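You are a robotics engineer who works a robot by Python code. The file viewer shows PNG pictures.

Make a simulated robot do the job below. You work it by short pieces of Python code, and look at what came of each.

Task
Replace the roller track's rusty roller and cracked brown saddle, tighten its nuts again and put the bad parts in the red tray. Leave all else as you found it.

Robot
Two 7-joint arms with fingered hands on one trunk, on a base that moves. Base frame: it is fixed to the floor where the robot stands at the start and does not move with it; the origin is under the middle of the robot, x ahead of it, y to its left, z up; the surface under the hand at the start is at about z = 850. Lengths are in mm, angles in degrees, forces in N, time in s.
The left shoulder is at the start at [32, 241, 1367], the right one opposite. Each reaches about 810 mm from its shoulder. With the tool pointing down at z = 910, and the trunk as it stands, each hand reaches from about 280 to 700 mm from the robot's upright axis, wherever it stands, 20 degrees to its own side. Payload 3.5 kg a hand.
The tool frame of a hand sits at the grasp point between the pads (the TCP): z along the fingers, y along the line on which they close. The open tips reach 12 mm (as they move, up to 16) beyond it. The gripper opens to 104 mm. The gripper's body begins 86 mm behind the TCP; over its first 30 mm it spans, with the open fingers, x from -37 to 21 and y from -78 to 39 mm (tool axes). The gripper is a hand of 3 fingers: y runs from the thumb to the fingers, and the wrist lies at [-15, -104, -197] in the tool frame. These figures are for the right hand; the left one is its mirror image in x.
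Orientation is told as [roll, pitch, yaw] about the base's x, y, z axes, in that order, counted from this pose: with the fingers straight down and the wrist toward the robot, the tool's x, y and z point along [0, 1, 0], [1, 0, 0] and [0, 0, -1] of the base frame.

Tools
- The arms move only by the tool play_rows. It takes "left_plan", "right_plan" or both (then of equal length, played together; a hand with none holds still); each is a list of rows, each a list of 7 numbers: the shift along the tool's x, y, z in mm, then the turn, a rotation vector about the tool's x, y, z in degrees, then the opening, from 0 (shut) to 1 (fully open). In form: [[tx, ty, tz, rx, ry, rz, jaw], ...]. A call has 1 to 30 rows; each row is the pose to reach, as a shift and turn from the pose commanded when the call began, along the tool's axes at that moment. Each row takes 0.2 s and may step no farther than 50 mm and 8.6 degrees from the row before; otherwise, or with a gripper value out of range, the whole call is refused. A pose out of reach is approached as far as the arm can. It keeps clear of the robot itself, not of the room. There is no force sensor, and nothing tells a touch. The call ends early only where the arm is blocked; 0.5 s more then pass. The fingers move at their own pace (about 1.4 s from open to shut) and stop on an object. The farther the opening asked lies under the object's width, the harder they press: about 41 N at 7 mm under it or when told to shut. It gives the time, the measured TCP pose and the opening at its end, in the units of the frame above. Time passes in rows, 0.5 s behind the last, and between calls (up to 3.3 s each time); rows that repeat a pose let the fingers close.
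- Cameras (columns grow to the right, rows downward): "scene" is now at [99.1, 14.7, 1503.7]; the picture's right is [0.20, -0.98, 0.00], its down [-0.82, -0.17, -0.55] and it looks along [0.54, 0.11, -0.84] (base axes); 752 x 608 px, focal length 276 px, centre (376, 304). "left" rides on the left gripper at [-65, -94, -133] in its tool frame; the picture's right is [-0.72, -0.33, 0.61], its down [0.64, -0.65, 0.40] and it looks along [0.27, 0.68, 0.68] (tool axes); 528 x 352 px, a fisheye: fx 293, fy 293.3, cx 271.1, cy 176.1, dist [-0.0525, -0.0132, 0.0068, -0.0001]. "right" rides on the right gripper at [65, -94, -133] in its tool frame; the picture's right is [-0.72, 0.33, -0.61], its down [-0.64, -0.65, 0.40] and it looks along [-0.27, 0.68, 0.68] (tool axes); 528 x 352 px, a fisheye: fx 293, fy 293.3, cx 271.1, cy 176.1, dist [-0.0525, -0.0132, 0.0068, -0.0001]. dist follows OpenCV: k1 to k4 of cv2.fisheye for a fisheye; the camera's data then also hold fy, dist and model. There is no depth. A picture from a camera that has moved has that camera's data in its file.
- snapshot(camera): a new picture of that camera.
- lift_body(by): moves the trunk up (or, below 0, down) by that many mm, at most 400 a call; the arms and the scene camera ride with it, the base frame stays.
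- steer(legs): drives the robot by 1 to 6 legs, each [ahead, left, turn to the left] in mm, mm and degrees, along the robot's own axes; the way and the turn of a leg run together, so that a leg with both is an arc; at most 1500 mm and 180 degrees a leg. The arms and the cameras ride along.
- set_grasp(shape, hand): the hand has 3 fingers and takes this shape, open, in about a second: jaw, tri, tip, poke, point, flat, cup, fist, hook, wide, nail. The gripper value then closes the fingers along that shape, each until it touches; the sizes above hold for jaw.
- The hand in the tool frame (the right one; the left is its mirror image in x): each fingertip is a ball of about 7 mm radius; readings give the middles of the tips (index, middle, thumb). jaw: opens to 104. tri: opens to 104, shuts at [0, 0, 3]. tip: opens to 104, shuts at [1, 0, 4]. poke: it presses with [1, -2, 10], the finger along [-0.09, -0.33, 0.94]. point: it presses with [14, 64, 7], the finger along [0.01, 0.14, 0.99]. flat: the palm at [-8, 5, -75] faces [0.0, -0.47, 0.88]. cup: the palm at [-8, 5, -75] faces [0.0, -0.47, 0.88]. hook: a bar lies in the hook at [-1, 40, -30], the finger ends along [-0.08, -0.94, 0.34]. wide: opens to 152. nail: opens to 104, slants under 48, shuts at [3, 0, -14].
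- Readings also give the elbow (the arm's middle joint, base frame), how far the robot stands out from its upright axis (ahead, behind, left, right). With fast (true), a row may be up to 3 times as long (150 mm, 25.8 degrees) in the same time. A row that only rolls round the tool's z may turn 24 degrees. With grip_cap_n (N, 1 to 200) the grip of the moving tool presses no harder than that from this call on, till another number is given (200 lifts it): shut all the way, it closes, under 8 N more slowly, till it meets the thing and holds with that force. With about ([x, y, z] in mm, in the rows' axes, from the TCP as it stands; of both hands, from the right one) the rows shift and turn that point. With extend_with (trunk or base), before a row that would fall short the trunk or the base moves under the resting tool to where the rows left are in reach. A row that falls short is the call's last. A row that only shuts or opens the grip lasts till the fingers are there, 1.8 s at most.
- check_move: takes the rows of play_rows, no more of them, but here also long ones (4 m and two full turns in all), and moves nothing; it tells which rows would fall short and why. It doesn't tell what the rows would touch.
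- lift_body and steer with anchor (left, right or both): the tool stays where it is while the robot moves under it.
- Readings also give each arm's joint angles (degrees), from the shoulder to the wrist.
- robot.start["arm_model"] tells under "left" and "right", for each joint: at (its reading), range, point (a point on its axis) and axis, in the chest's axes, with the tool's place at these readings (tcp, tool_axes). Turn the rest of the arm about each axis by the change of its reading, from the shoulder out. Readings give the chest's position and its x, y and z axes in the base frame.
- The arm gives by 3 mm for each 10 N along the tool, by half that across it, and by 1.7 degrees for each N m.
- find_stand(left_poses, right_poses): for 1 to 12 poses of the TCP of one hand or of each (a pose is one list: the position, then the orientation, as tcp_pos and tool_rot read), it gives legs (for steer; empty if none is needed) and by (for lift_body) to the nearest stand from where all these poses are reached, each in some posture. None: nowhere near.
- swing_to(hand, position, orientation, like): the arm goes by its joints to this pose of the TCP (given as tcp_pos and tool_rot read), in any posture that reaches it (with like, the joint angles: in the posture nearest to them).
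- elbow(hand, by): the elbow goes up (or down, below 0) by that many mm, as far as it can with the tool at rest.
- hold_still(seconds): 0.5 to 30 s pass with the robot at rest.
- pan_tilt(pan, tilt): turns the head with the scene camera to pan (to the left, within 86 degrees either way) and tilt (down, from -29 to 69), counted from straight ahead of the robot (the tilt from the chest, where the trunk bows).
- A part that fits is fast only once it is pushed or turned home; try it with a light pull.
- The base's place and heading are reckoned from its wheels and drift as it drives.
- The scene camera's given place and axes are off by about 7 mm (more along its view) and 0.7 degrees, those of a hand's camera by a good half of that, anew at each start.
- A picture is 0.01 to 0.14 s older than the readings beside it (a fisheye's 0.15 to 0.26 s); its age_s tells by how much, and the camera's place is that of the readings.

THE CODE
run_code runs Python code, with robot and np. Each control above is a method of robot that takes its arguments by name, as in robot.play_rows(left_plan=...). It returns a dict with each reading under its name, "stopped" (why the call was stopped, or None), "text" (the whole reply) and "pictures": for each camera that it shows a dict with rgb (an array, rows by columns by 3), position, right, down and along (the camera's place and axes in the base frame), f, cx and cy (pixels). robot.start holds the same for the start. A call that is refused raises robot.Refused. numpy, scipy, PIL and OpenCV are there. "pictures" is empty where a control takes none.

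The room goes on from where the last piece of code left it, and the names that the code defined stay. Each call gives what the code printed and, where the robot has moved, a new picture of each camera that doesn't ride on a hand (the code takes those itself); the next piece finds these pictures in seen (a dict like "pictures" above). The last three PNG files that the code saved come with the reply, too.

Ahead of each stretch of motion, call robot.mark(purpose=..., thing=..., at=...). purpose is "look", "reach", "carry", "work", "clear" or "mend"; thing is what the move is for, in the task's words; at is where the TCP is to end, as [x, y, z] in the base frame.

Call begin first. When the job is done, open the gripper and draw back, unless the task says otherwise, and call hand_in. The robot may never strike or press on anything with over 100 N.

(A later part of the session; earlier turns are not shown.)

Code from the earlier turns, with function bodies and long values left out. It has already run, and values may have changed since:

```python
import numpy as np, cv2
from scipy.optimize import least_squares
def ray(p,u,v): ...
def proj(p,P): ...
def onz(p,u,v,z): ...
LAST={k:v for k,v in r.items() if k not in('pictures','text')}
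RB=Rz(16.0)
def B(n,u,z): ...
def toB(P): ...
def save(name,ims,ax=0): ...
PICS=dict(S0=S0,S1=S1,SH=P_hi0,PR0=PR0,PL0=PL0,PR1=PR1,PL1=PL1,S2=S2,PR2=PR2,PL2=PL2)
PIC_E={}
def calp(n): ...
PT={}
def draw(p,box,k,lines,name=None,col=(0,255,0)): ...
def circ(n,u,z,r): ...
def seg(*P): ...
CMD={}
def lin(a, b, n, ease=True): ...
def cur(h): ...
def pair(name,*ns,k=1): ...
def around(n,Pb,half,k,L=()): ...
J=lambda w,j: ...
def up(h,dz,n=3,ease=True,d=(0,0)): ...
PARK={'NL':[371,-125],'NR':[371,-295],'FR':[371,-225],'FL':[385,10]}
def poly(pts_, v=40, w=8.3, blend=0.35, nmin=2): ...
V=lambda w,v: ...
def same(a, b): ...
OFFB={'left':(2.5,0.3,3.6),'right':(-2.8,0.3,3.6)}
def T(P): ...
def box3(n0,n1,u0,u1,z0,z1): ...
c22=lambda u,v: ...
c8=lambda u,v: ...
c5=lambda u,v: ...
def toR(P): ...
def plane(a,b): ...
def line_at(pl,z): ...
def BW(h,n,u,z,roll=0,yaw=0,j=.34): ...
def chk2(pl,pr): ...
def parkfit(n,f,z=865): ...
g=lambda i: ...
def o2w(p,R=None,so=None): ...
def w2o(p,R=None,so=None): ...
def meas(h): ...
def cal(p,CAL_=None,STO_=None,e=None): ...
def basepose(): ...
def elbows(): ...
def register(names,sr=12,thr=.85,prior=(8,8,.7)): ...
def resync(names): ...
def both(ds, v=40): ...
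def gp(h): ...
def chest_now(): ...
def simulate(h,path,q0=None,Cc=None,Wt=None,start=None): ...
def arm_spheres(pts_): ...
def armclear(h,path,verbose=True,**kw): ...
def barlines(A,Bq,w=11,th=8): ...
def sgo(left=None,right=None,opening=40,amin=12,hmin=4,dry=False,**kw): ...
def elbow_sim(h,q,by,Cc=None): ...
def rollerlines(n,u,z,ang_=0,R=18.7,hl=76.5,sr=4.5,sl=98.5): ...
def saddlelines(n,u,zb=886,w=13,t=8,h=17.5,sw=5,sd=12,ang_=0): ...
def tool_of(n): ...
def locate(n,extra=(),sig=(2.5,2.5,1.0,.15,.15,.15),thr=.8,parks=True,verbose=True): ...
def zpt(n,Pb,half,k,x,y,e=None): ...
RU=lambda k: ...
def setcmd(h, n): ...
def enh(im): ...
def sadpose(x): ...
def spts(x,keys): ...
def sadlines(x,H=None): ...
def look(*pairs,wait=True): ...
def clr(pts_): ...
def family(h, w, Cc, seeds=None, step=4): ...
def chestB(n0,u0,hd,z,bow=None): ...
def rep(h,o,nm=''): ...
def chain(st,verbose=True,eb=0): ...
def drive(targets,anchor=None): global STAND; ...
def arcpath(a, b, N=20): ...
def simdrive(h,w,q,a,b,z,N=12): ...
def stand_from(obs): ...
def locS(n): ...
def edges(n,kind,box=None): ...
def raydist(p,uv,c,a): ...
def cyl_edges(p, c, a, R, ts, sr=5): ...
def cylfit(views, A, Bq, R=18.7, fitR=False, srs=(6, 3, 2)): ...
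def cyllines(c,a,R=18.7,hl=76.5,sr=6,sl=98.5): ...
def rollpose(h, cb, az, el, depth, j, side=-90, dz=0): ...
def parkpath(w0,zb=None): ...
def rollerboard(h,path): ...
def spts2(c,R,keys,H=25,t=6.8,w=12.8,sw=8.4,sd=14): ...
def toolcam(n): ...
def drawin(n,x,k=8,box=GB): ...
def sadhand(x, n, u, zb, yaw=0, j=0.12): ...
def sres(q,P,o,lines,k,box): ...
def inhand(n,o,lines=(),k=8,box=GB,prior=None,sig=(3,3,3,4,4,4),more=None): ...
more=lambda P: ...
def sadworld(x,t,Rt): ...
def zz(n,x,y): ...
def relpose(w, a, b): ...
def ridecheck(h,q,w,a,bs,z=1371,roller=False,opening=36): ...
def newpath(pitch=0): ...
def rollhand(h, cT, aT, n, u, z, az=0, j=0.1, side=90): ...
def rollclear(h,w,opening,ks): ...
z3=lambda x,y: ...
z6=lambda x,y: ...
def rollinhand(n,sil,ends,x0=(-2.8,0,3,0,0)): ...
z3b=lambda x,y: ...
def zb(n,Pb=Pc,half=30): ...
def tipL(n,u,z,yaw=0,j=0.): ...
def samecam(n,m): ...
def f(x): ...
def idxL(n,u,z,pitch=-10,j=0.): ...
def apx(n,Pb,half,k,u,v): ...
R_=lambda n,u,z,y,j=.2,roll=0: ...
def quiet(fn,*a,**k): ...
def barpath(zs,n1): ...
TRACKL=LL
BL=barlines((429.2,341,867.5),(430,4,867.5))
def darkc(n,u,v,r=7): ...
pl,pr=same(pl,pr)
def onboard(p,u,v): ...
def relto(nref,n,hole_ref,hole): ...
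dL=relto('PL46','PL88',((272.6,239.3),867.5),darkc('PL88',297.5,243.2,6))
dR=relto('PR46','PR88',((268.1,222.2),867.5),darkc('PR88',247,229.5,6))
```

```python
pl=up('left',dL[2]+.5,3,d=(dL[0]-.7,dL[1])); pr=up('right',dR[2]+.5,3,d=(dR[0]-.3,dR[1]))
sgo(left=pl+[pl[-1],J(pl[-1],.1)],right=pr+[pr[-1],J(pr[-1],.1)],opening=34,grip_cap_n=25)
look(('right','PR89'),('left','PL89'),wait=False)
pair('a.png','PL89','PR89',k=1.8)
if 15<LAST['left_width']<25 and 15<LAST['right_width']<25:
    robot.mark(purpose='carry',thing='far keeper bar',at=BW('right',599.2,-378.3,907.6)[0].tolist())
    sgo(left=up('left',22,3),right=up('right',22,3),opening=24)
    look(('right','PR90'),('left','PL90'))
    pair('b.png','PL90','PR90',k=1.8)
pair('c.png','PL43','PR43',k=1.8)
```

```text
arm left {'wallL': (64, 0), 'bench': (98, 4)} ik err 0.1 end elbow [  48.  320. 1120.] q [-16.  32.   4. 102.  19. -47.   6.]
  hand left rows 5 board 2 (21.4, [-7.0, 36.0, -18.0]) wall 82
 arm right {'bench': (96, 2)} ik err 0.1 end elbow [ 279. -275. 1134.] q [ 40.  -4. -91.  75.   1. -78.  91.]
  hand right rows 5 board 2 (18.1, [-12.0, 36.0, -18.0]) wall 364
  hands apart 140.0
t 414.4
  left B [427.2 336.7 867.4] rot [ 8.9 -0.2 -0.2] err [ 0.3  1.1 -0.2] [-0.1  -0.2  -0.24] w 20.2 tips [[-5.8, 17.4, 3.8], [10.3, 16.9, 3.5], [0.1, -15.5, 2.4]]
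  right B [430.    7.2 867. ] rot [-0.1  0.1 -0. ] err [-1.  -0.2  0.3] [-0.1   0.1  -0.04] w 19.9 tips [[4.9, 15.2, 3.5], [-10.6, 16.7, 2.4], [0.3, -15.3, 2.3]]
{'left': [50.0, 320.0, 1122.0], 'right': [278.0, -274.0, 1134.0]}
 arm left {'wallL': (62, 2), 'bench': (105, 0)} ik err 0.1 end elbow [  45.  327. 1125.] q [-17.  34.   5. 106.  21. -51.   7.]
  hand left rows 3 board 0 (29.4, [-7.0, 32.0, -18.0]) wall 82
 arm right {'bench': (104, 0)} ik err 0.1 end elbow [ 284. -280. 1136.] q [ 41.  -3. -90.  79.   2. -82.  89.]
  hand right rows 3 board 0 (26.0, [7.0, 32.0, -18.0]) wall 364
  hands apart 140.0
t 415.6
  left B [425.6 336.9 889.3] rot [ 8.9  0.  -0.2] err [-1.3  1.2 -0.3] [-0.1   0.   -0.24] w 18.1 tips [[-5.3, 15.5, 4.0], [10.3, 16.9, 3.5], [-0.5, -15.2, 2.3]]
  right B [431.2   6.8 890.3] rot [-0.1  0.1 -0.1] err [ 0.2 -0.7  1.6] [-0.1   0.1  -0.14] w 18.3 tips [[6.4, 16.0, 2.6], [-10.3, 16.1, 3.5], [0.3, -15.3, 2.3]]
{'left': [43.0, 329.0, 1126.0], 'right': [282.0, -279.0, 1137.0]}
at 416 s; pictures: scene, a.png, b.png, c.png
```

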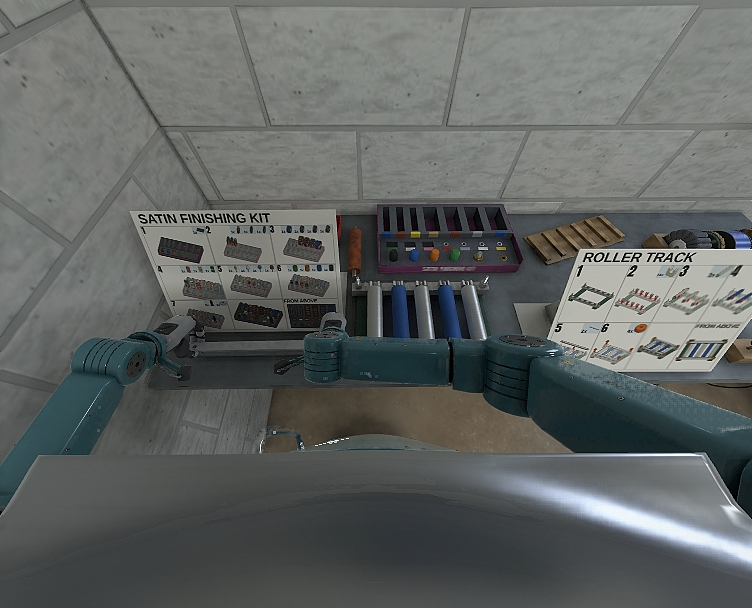

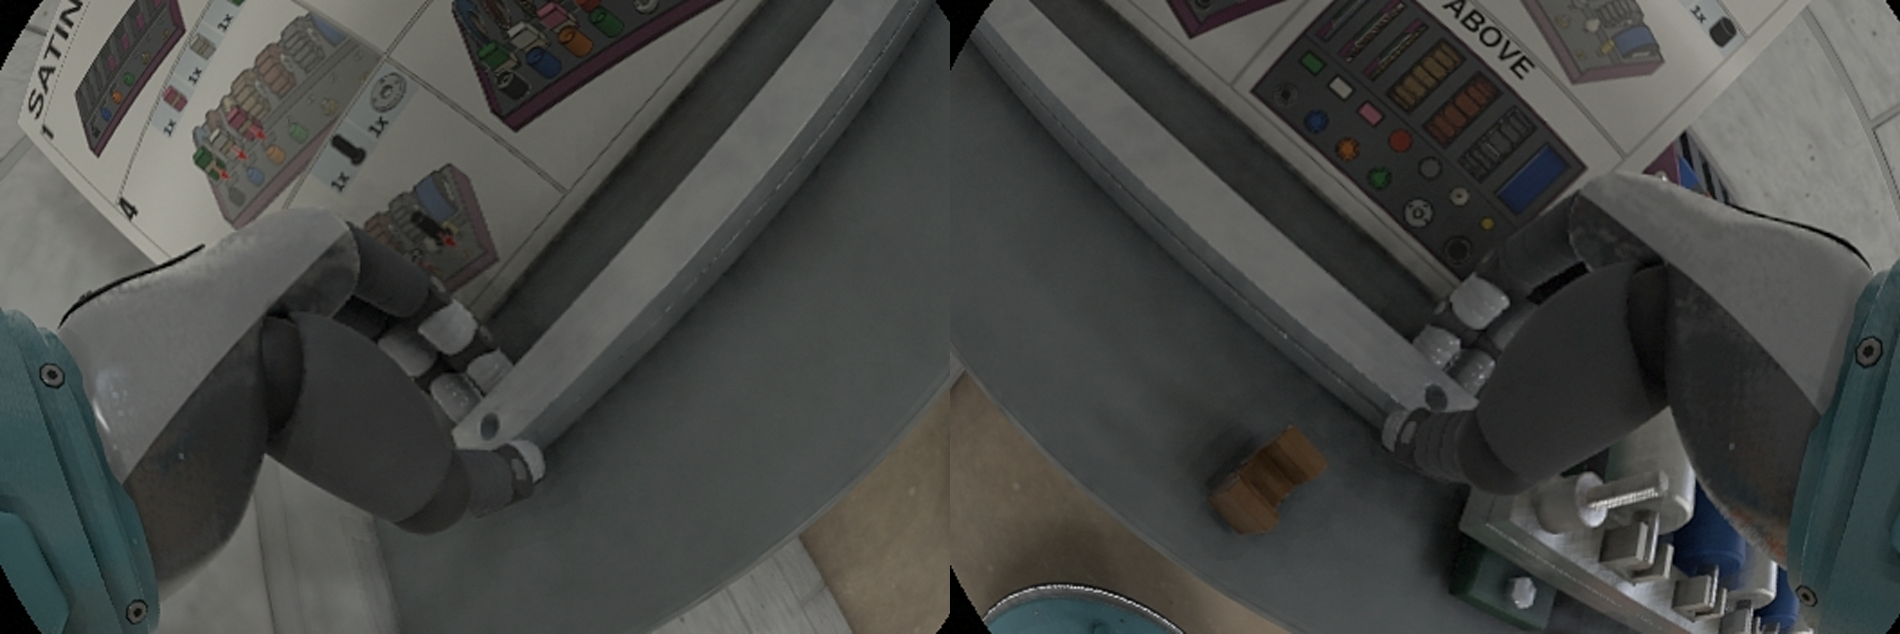

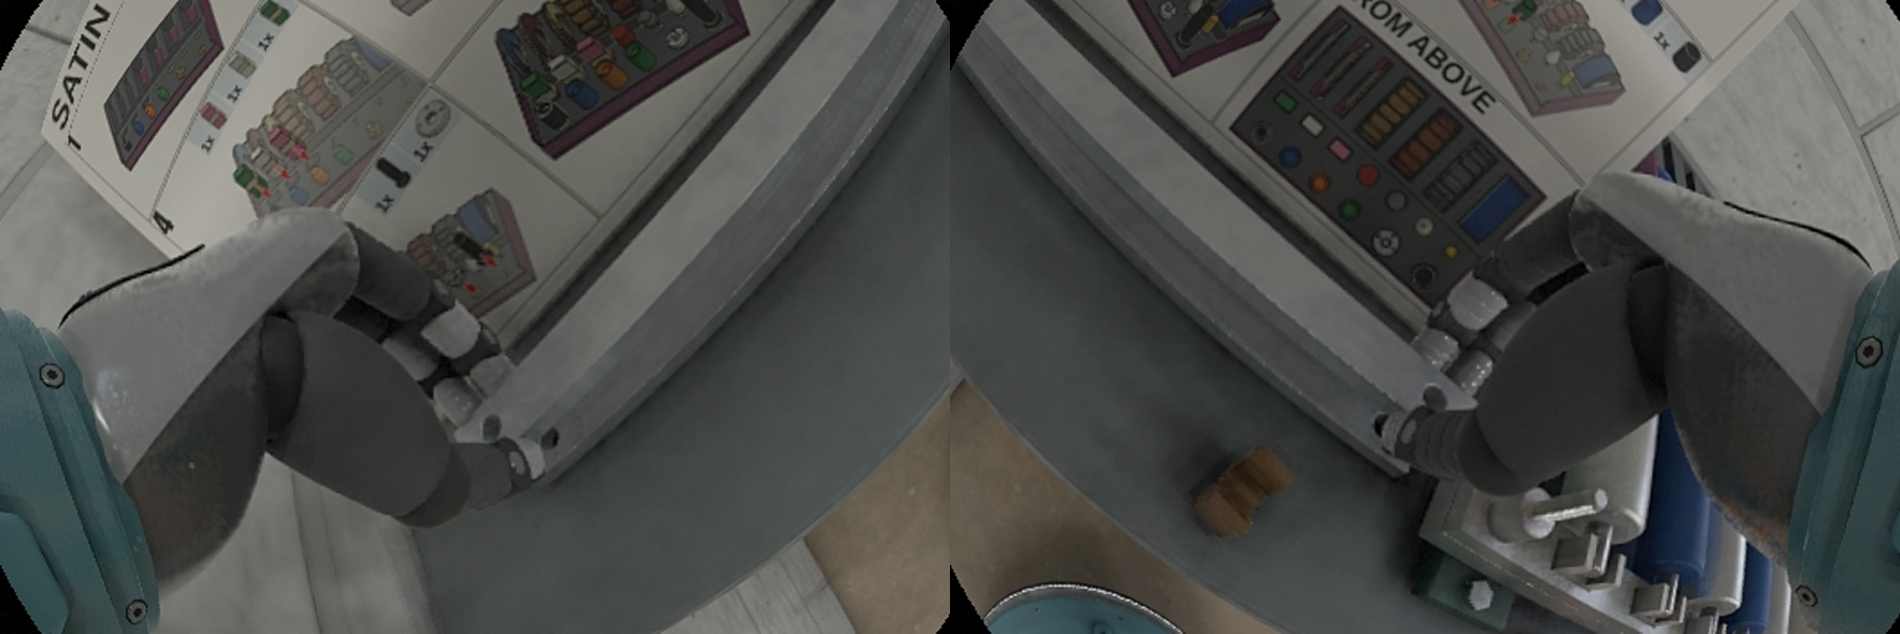

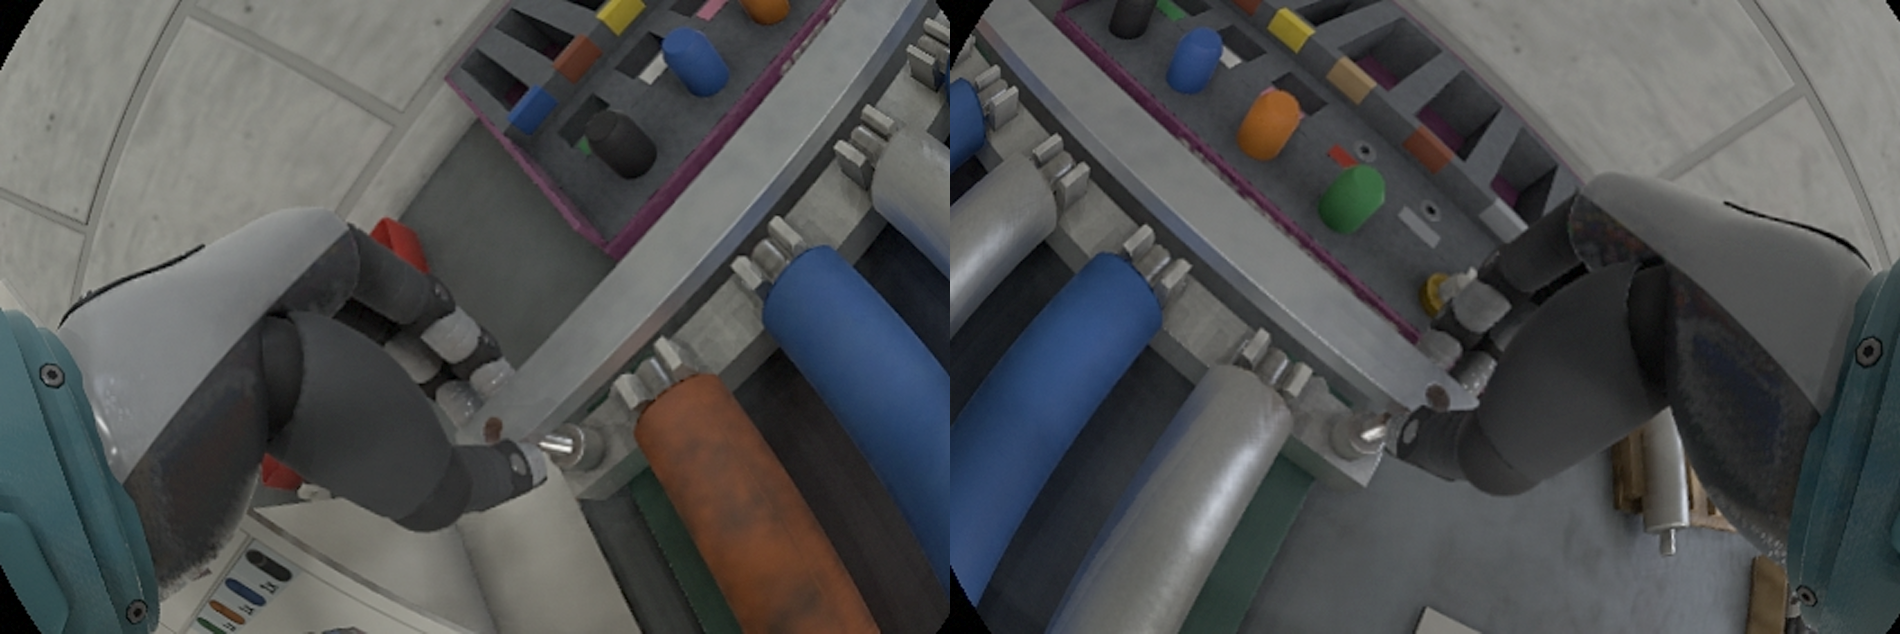

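```python
def holeT(n,uv,tips=None):
    q=toolcam(n); h=PICS[n]['cam']; tp=np.array(LAST[h+'_fingertips'] if tips is None else tips); y=(tp[:2,1].mean()+tp[2,1])/2
    d=ray(q,*uv); return q['position']+d*(y-q['position'][1])/d[1]
def zoom(n,u,v,half=20,k=12,mk=None):
    u0,v0=int(round(u))-half,int(round(v))-half; im=enh(cv2.resize(PICS[n]['rgb'][v0:v0+2*half,u0:u0+2*half],None,fx=k,fy=k,interpolation=cv2.INTER_CUBIC)).copy()
    for m in ([(u,v)] if mk is None else mk): cv2.drawMarker(im,(int((m[0]-u0+.5)*k),int((m[1]-v0+.5)*k)),(255,0,0),cv2.MARKER_CROSS,11,1)
    return im
hl_=darkc('PL90',273,237,6); hr_=darkc('PR90',269,220.5,6); print(hl_,hr_,darkc('PL89',271.5,237,7),darkc('PR89',269,220.5,7))
HT={'left':holeT('PL90',(273,237)),'right':holeT('PR90',(269.2,220.3))}; print(HT)
save('a.png',[zoom('PL90',273,237),zoom('PR90',269.2,220.3)],1)
def carrybar(n1,zend,tgt):
    out=[]
    for h in ('left','right'):
        c=cur(h); hp=toB(c[0]+c[1]@HT[h]); T=np.array([*tgt[h],zend]); d=T-hp
        way=[(0,0,958-hp[2],22),(5,d[1]*.15,962-hp[2],40),(10 if n1>500 else d[0],d[1],962-hp[2],40)]+([(d[0],d[1],958-hp[2],40)] if n1>500 else [])+[(d[0],d[1],d[2],14)]
        out.append([c]+[(c[0]+RB@np.array(x[:3],float),c[1],c[2],x[3]) for x in way])
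    # same timing for both: time the left path and give the right the same parameter
    Pl=poly(out[0]); k=[np.linalg.norm(out[1][i+1][0]-out[1][i][0])/max(1e-6,np.linalg.norm(out[0][i+1][0]-out[0][i][0])) for i in range(len(out[0])-1)]
    Pr=poly([out[1][0]]+[V(w,w[3]*kk) for w,kk in zip(out[1][1:],k)])
    return Pl,Pr
for h in CMD: print(h,toB(CMD[h][0]+CMD[h][1]@HT[h]).round(1))
pl,pr=carrybar(599,944,{'left':(598.8,-42.1),'right':(599.2,-378.5)}); print(len(pl),len(pr))
print([round(float(np.linalg.norm(a[0]+a[1]@HT['left']-b[0]-b[1]@HT['right'])),1) for a,b in zip(pl,pr)])
sgo(left=pl,right=pr,opening=24,dry=True)
```

```text
[272.9396152  236.92651495] [268.34492067 221.27639339] [271.63801736 236.42239653] [269.48027917 220.74481146]
{'left': array([ 1.77284555,  0.325     , -1.27306553]), 'right': array([-2.29085892,  0.375     , -2.18067489])}
left [427.2 337.2 891.1]
right [431.4   5.2 890.9]
20 20
[332.1, 332.1, 332.1, 332.2, 332.5, 332.9, 333.4, 333.8, 334.3, 334.7, 335.1, 335.6, 336.0, 336.4, 336.4, 336.4, 336.4, 336.4, 336.4, 336.4]
 arm left {'wallL': (45, 3), 'boardL': (103, 19)} ik err 0.2 end elbow [ 254.   83. 1120.] q [ 29. -12. -28.  71. -23. -72.  30.]
  hand left rows 20 board 17 (16.3, [21.0, 18.0, -98.0]) wall 82
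 arm right {'boardR': (44, 19)} ik err 0.2 end elbow [ 275. -532. 1243.] q [ 55.  48. -80.  85.  35. -45.  56.]
  hand right rows 20 board 19 (30.0, [-15.0, -104.0, -197.0]) wall 282
  hands apart 140.0
at 416 s; pictures: a.png
```

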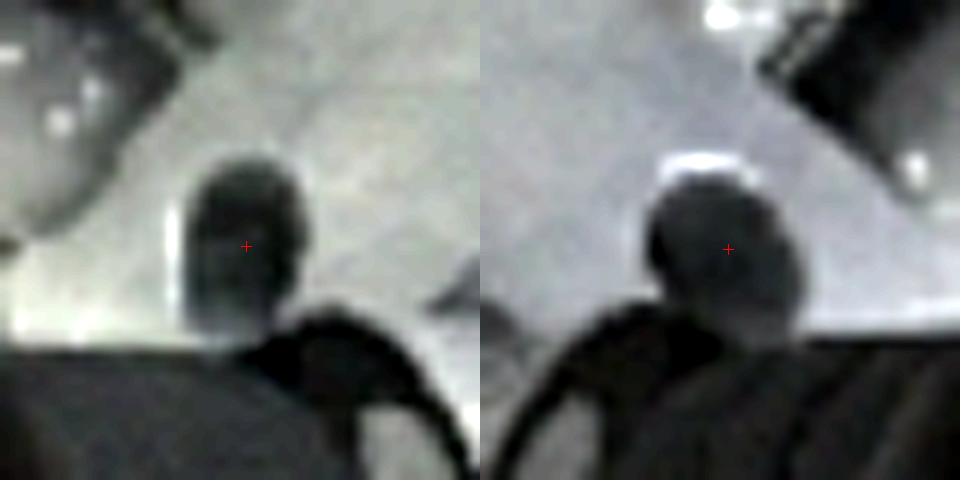

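```python
pl,pr=carrybar(599,944,{'left':(598.8,-43.8),'right':(599.2,-377.2)}); assert len(pl)==len(pr)
sgo(left=pl,right=pr,opening=24)
look(('right','PR91'),('left','PL91'))
def barstate(nl,nr,tg):
    out={}
    for h,n_ in (('left',nl),('right',nr)):
        locate(n_); t_,Rt_=tool_of(n_); Hh=toB(t_+Rt_@HT[h]); out[h]=Hh; print('   hole',Hh.round(1),'to go',(np.array(tg[h])-Hh[:2]).round(1))
    print('sep',np.linalg.norm(out['left']-out['right']).round(1)); return out
TF={'left':(598.8,-42.1),'right':(599.2,-378.5)}; TN={'left':(412.1,-42.2),'right':(412.7,-379.2)}
Hs=barstate('PL91','PR91',TF)
def studl(c): return [circ((c[0],c[1],926.5),3.5),circ((c[0],c[1],902.5),8),circ((c[0],c[1],885.2),8)]
pair('c.png','PL91','PR91',k=1.8)
```

```text
arm left {'wallL': (45, 3), 'boardL': (103, 19)} ik err 0.2 end elbow [ 254.   81. 1121.] q [ 29. -12. -28.  71. -23. -72.  30.]
  hand left rows 20 board 17 (18.0, [21.0, 18.0, -98.0]) wall 82
 arm right {'boardR': (45, 19)} ik err 0.2 end elbow [ 276. -531. 1242.] q [ 55.  48. -80.  86.  35. -45.  57.]
  hand right rows 20 board 19 (31.2, [-15.0, -104.0, -197.0]) wall 282
  hands apart 140.0
t 420.8
  left B [598.2 -43.  941.6] rot [ 8.9  0.  -0.3] err [-0.3  2.4 -0.9] [-0.1   0.   -0.34] w 17.2 tips [[-7.1, 16.1, 3.5], [10.6, 15.4, 3.5], [-2.1, -14.8, 1.4]]
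  right B [ 597.8 -374.   943.7] rot [-0.1  0.   0.1] err [-1.   0.9  1.9] [-0.1  -0.    0.06] w 18.5 tips [[6.4, 16.0, 2.6], [-10.3, 16.1, 3.5], [0.3, -15.3, 2.3]]
{'left': [292.0, 135.0, 1137.0], 'right': [277.0, -536.0, 1246.0]}
PL91 {'kw2': 0.1} 
   true tool - reading [-1.2 -8.  -0.2]  true - CMD [-1.3 -4.8 -0.9] [-0.2  -0.05 -0.4 ] ball [597.5 -47.1 938.4]
   hole [597.5 -48.6 943.1] to go [1.3 6.5]
PR91 {'kg': 0.2, 'kp': 0.4, 'kw2': 0.2} 
   true tool - reading [-0.8 -0.8  0.1]  true - CMD [-2.1 -0.4  1.7] [-0.12  0.02  0.03] ball [ 597.  -378.1  939.9]
   hole [ 597.1 -377.6  945.7] to go [ 2.1 -0.9]
sep 329.1
at 421 s; pictures: scene, c.png
```

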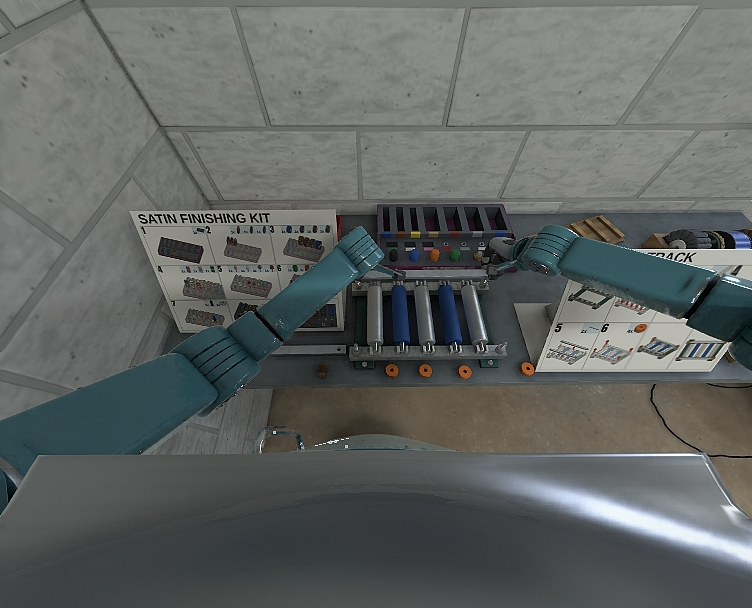

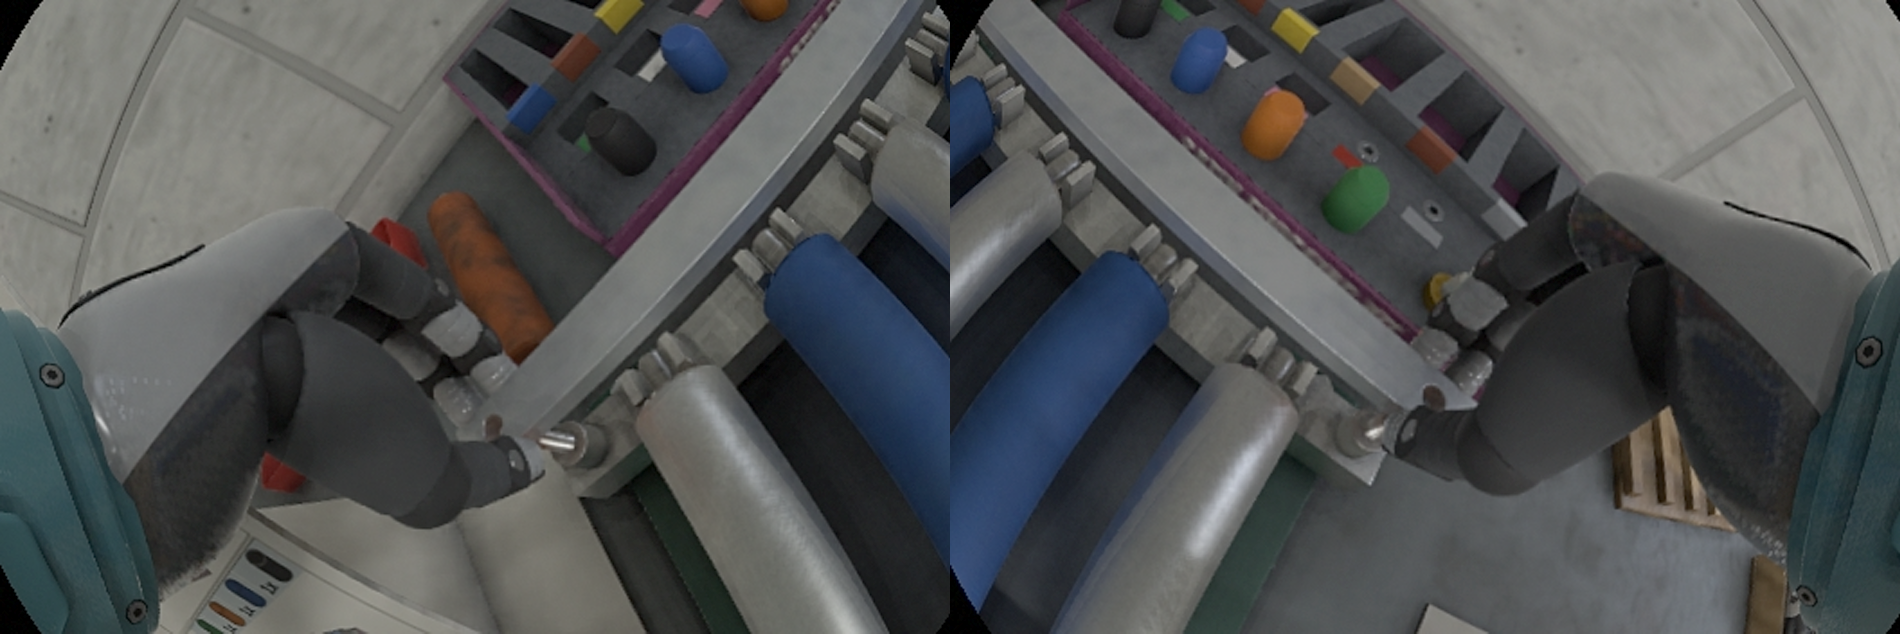

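```python
def relz(nref,n,polys,z=895,win=11,sig=(5,5,5,.25,.25,.25)):
    A=cv2.cvtColor(PICS[nref]['rgb'],cv2.COLOR_RGB2GRAY); Bm=cv2.cvtColor(PICS[n]['rgb'],cv2.COLOR_RGB2GRAY); pa_=calp(nref); pb_=cal(PICS[n]); h=PICS[n]['cam']
    M=np.zeros_like(A)
    for pg in polys: cv2.fillPoly(M,[np.round(np.array(pg)).astype(np.int32)],255)
    pts=cv2.goodFeaturesToTrack(A,200,.04,4,mask=M).reshape(-1,2); X=np.array([onz(pa_,*q,z) for q in pts]); g=proj(pb_,X).astype(np.float32)
    Bm=np.clip(Bm*(A[M>0].mean()/Bm[M>0].mean()),0,255).astype(np.uint8)
    q,st,_=cv2.calcOpticalFlowPyrLK(A,Bm,pts.astype(np.float32),g.copy(),winSize=(win,win),maxLevel=1,flags=cv2.OPTFLOW_USE_INITIAL_FLOW); ok=(st.ravel()==1)&(np.linalg.norm(q-g,axis=1)<10)
    X=X[ok]; q=q[ok]
    s_=least_squares(lambda e:np.r_[((proj(cal(PICS[n],e=e),X)-q)/.4).ravel(),e/np.array(sig)],np.zeros(6),loss='cauchy'); PIC_E[n]=s_.x
    t_,Rt_=tool_of(n); print(n,ok.sum(),'med res',np.median(np.abs(s_.fun*.4)).round(2),'e',s_.x.round(2),'true-CMD',toB(t_-CMD[h][0]).round(1))
s18=lambda pg,o=0:[((x-o)/1.8,y/1.8) for x,y in pg]
polL=[s18([(455,75),(520,5),(800,5),(605,240)]),s18([(555,430),(930,25),(945,25),(945,110),(860,190),(810,225),(760,285),(680,345),(635,395),(640,480),(585,505),(555,465)])]
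polR=[s18([(1075,10),(1330,5),(1530,170),(1480,260),(1420,310)],950),s18([(960,50),(1380,425),(1380,490),(1290,440),(1300,400),(1240,360),(1160,310),(1170,290),(1050,190),(960,110)],950)]
relz('PL43','PL91',polL); relz('PR43','PR91',polR)
for n_ in ('PL43','PR43'): print(n_,PIC_E.get(n_))
def SL(c): return [circ(c[0],c[1],926.5,3.5),circ(c[0],c[1],902.5,8),circ(c[0],c[1],885.2,8)]
ims=[]
for h,n_,nr in (('left','PL91','PL43'),('right','PR91','PR43')):
    t_,Rt_=tool_of(n_); Hh=toB(t_+Rt_@HT[h]); print(h,'hole',Hh.round(1),'to go',(np.array(TF[h])-Hh[:2]).round(1))
    t1,R1=tool_of(nr); H1=toB(t1+R1@HT[h]); print('   ref (same in-hand)',H1.round(1))
    ims.append(np.concatenate([around(m,(*TF[h],922),45,7,SL(TF[h])+TRACKL+[(circ(*x,5),(255,0,0))]) for m,x in ((n_,Hh),(nr,H1))],0))
save('a.png',ims,1)
```

```text
PL91 37 med res 0.25 e [-4.05 -1.52 -2.88  0.13  0.21 -0.16] true-CMD [0.3 2.9 4. ]
PR91 68 med res 0.22 e [ 1.85 -1.39 -2.41 -0.05  0.21 -0.07] true-CMD [-1.4  0.   5.3]
PL43 None
PR43 None
left hole [599.1 -40.9 948. ] to go [-0.3 -1.2]
   ref (same in-hand) [599.2 -43.5 948.9]
right hole [ 597.8 -377.2  949.3] to go [ 1.4 -1.3]
   ref (same in-hand) [ 600.3 -379.1  948.7]
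at 421 s; pictures: a.png
```

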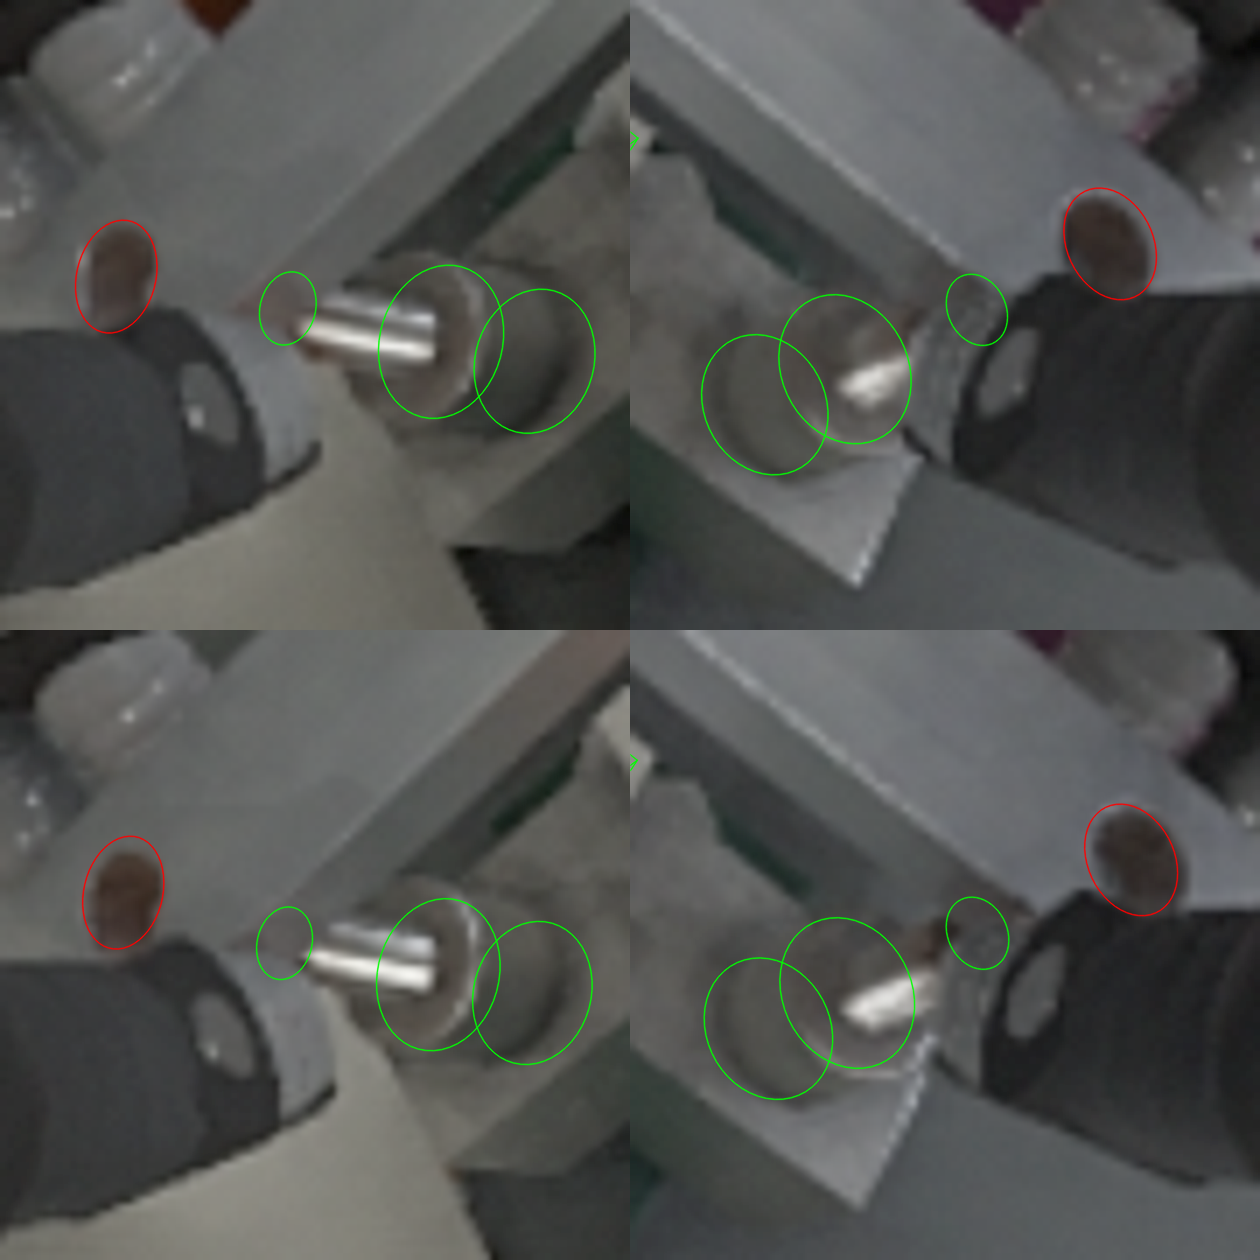

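```python
print({k:toB(v).round().tolist() for k,v in PT.items()})
eL=[('cL',(*TF['left'],902.5),apx('PL91',(*TF['left'],922),45,7,413,333))]; eR=[('cR',(*TF['right'],902.5),apx('PR91',(*TF['right'],922),45,7,222,376))]
print(eL,eR)
for n_ in ('PL91','PR91'): PIC_E.pop(n_,None)
save('a.png',[draw(calp(n_),(130,0,528,300) if n_[1]=='L' else (0,0,398,300),2,TRACKL+SL(TF['left'])+SL(TF['right'])+[(np.array([toB(v)]),(255,255,0)) for v in PT.values()]) for n_ in ('PL91','PR91')],1)
```

```text
{'FL': [599.0, -42.0, 926.0], 'FR': [599.0, -378.0, 927.0], 'LBR': [484.0, -6.0, 853.0], 'LTR': [634.0, -6.0, 1114.0], 'Lf': [674.0, -6.0, 853.0], 'NL': [412.0, -42.0, 926.0], 'NR': [412.0, -379.0, 927.0], 'RBL': [368.0, -465.0, 862.0], 'RTL': [522.0, -471.0, 1112.0], 'Rf': [560.0, -469.0, 854.0], 'bL': [389.0, -61.0, 864.0], 'bR': [389.0, -360.0, 865.0], 'ring': [700.0, -463.0, 883.0], 'ky': [743.0, -465.0, 883.0], 'kw': [742.0, -411.0, 884.0], 'kg': [743.0, -357.0, 884.0], 'kp': [744.0, -249.0, 885.0], 'kw2': [746.0, -195.0, 883.0], 'kgr': [745.0, -141.0, 884.0], 'lb01': [550.0, 42.0, 973.0], 'lb02': [595.0, 43.0, 1050.0], 'lb11': [554.0, 128.0, 970.0], 'lb12': [595.0, 122.0, 1051.0], 'rb00': [408.0, -523.0, 925.0], 'rb01': [467.0, -524.0, 1026.0], 'rb02': [504.0, -522.0, 1090.0], 'rb10': [407.0, -625.0, 923.0], 'rb11': [467.0, -623.0, 1026.0], 'rb12': [503.0, -620.0, 1091.0], 'rb20': [406.0, -725.0, 924.0], 'rb21': [466.0, -722.0, 1027.0], 'rb22': [504.0, -721.0, 1089.0]}
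[('cL', (598.8, -42.1, 902.5), (np.float64(315.57142857142856), np.float64(245.14285714285714)))] [('cR', (599.2, -378.5, 902.5), (np.float64(232.28571428571428), np.float64(239.28571428571428)))]
at 421 s; pictures: a.png
```

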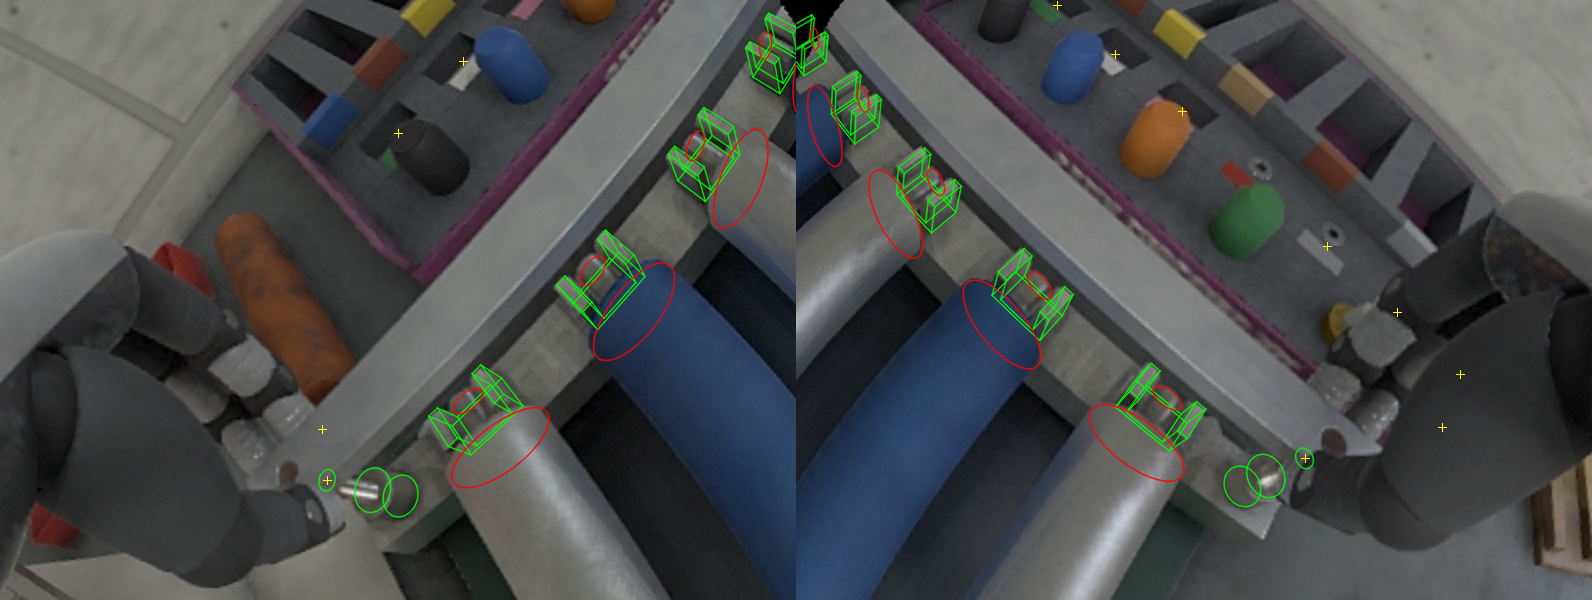

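```python
def earl(n,u): return [rect_ for rect_ in [seg((n-7,u+s*8.4,901.5),(n+7,u+s*8.4,901.5),(n+7,u+s*12.6,901.5),(n-7,u+s*12.6,901.5),(n-7,u+s*8.4,901.5)) for s in(-1,1)]]
EL=sum([earl(599,RU(k)) for k in range(5)],[])
rowL=[around('PL91',P,30,8,EL+SL(TF['left'])) for P in ((*TF['left'],900),(599,RU(0),901),(599,RU(1),901),(599,RU(2),901))]
rowR=[around('PR91',P,30,8,EL+SL(TF['right'])) for P in ((*TF['right'],900),(599,RU(4),901),(599,RU(3),901),(599,RU(2),901))]
save('a.png',[np.concatenate(rowL,1),np.concatenate(rowR,1)],0)
for h,n_ in (('left','PL91'),('right','PR91')):
    t_,Rt_=tool_of(n_); print(h,'hole by reading',toB(t_+Rt_@HT[h]).round(1),'collar',toB(onz(calp(n_),*(eL if h=='left' else eR)[0][2],902.5)).round(1))
```

```text
left hole by reading [598.7 -40.6 943.3] collar [598.5 -41.8 902.5]
right hole by reading [ 597.9 -376.8  945.6] collar [ 596.8 -377.6  902.5]
at 421 s; pictures: a.png
```

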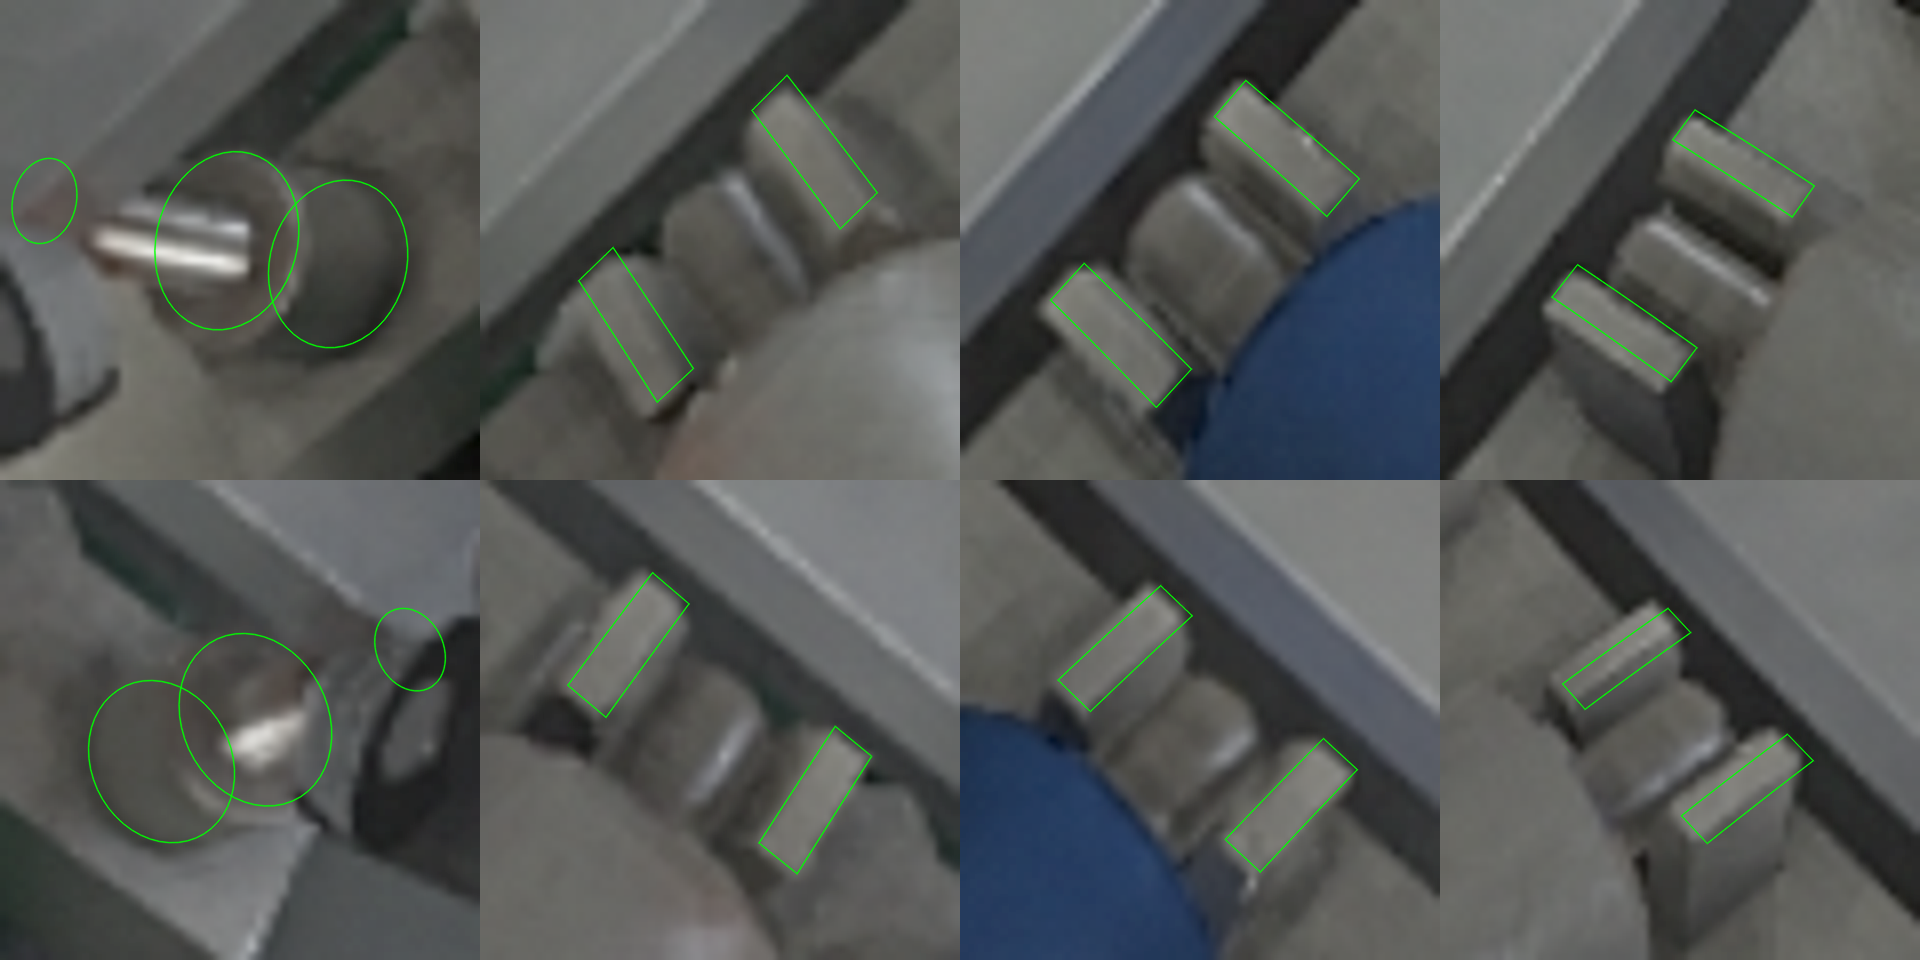

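```python
def hole_r(h): 
    p_,R_m=meas(h); return toB(p_+R_m@HT[h])
def lower(dz,dl=(0,0),dr=(0,0),n=3):
    out=[]
    for h,d_,z_ in (('left',dl,dz[0]),('right',dr,dz[1])):
        c=cur(h); a=(c[0]+RB@[d_[0],d_[1],z_*.3],c[1],c[2]); b=(c[0]+RB@[d_[0],d_[1],z_],c[1],c[2]); out.append([a]+lin(a,b,n,False))
    return out
print(hole_r('left'),hole_r('right'))
pl,pr=lower((-13,-14.5),(0,-1.3),(.9,-1.4))
sgo(left=pl,right=pr,opening=24)
print(hole_r('left').round(1),hole_r('right').round(1))
look(('right','PR92'),('left','PL92'))
save('a.png',[zoom('PL92',285,238,40,10),zoom('PR92',258,226,40,10)],1)
```

```text
[598.4613472  -41.52252471 943.43258017] [ 598.24454769 -376.37327938  945.48466987]
 arm left {'boardL': (98, 3)} ik err 0.0 end elbow [ 289.  128. 1136.] q [ 37.  -1. -49.  68.  -8. -73.  46.]
  hand left rows 4 board 0 (20.7, [21.0, 5.0, -105.0]) wall 283
 arm right {'boardR': (40, 3)} ik err 0.0 end elbow [ 278. -527. 1238.] q [ 55.  47. -81.  83.  34. -43.  57.]
  hand right rows 4 board 3 (26.7, [-15.0, -104.0, -197.0]) wall 281
  hands apart 141.0
t 422.6
  left B [597.6 -45.8 928.6] rot [ 8.9 -0.1 -0.4] err [-0.8  0.8 -0.9] [-0.1  -0.1  -0.44] w 16.6 tips [[-5.5, 16.2, 3.8], [11.2, 15.6, 4.0], [-2.1, -14.8, 1.4]]
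  right B [ 599.3 -375.4  927.6] rot [0.  0.  0.1] err [-0.4  0.9  0.3] [-0.   -0.    0.06] w 18.5 tips [[6.4, 16.0, 2.6], [-11.8, 15.9, 3.0], [0.3, -15.3, 2.3]]
{'left': [289.0, 130.0, 1136.0], 'right': [276.0, -526.0, 1238.0]}
[598.  -44.3 930.1] [ 599.7 -377.7  929.8]
at 423 s; pictures: scene, a.png
```

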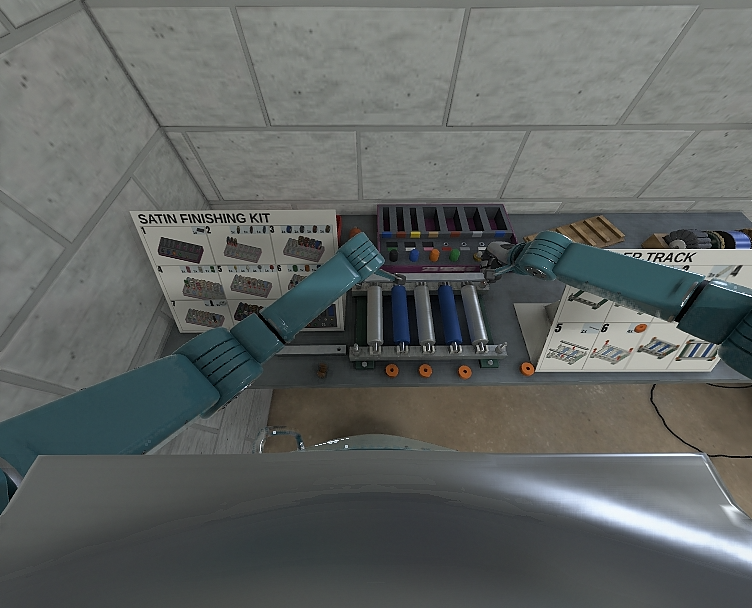

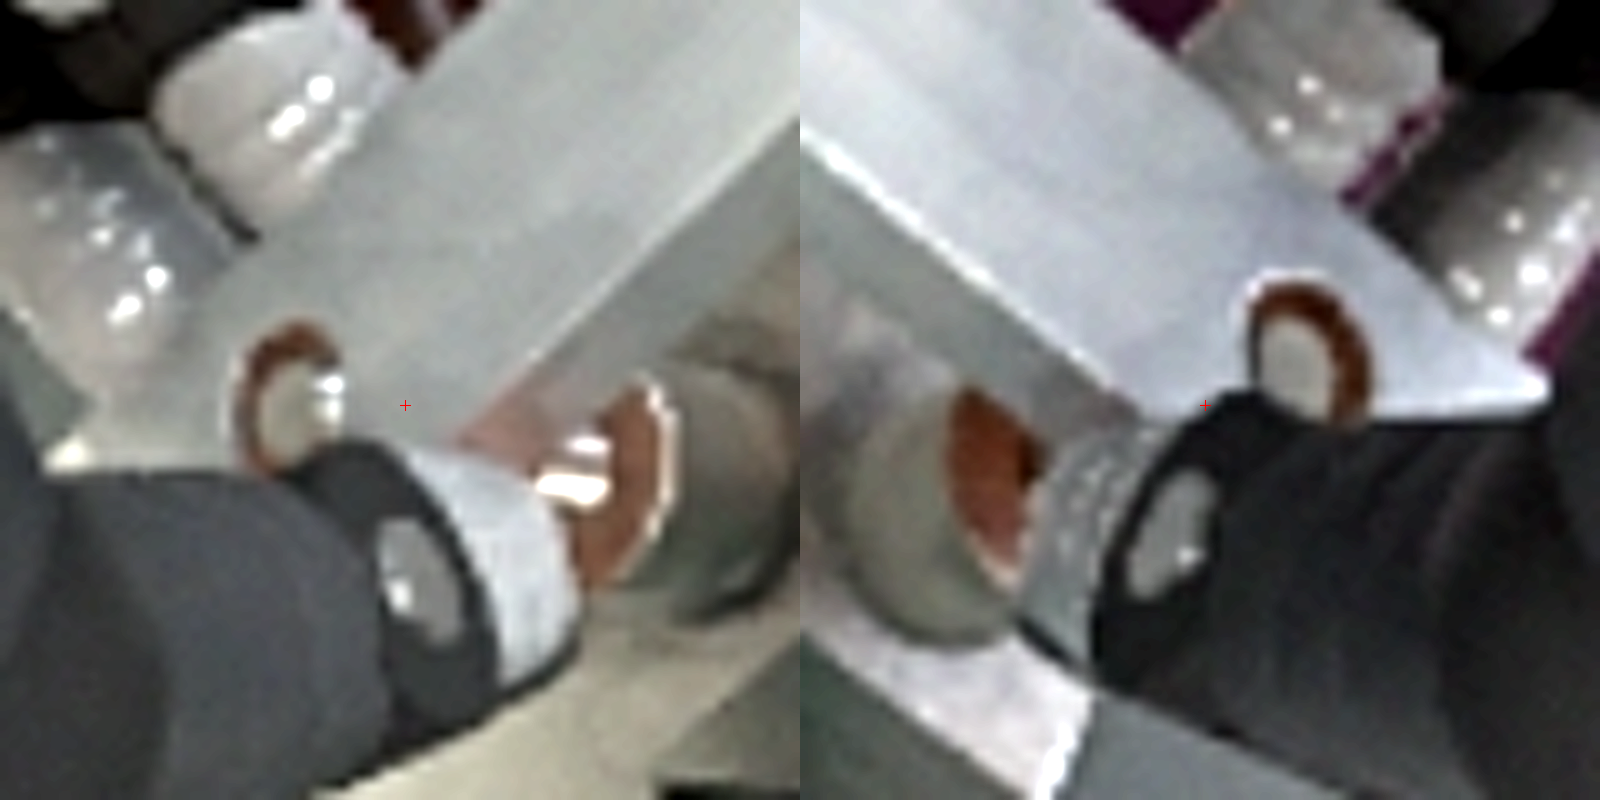

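```python
pl,pr=lower((-18.6,-18.6),(.3,.8),(-.3,0),n=4)
sgo(left=pl,right=pr,opening=24)
print(hole_r('left').round(1),hole_r('right').round(1))
look(('right','PR93'),('left','PL93'))
pair('a.png','PL93','PR93',k=1.8)
print([k for k in PICS if k[2:] in('41','42','40')])
pair('b.png','PL42','PR42',k=1.8)
```

```text
arm left {'boardL': (89, 4)} ik err 0.1 end elbow [ 287.  124. 1135.] q [ 37.  -2. -49.  64.  -8. -70.  47.]
  hand left rows 5 board 0 (20.8, [21.0, -7.0, -113.0]) wall 282
 arm right {'boardR': (36, 4)} ik err 0.1 end elbow [ 278. -520. 1229.] q [ 53.  45. -81.  79.  32. -40.  58.]
  hand right rows 5 board 4 (24.2, [-15.0, -104.0, -197.0]) wall 282
  hands apart 142.0
t 424.5
  left B [597.7 -44.7 911. ] rot [ 8.9 -0.1 -0. ] err [-1.1  1.1  0.1] [-0.1  -0.1  -0.04] w 16.6 tips [[-5.5, 16.2, 3.8], [11.2, 15.6, 4.0], [-2.1, -14.8, 1.4]]
  right B [ 599.7 -377.   910.9] rot [ 0.  -0.1  0.1] err [ 0.3 -0.7  2.2] [ 0.   -0.1   0.06] w 18.5 tips [[5.9, 14.4, 3.6], [-11.8, 15.9, 3.0], [0.3, -15.3, 2.3]]
{'left': [285.0, 124.0, 1136.0], 'right': [277.0, -517.0, 1228.0]}
[598.  -43.2 912.5] [ 600.1 -379.3  913.1]
['PL40', 'PR40', 'PL41', 'PR41', 'PL42', 'PR42']
at 425 s; pictures: scene, a.png, b.png
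```

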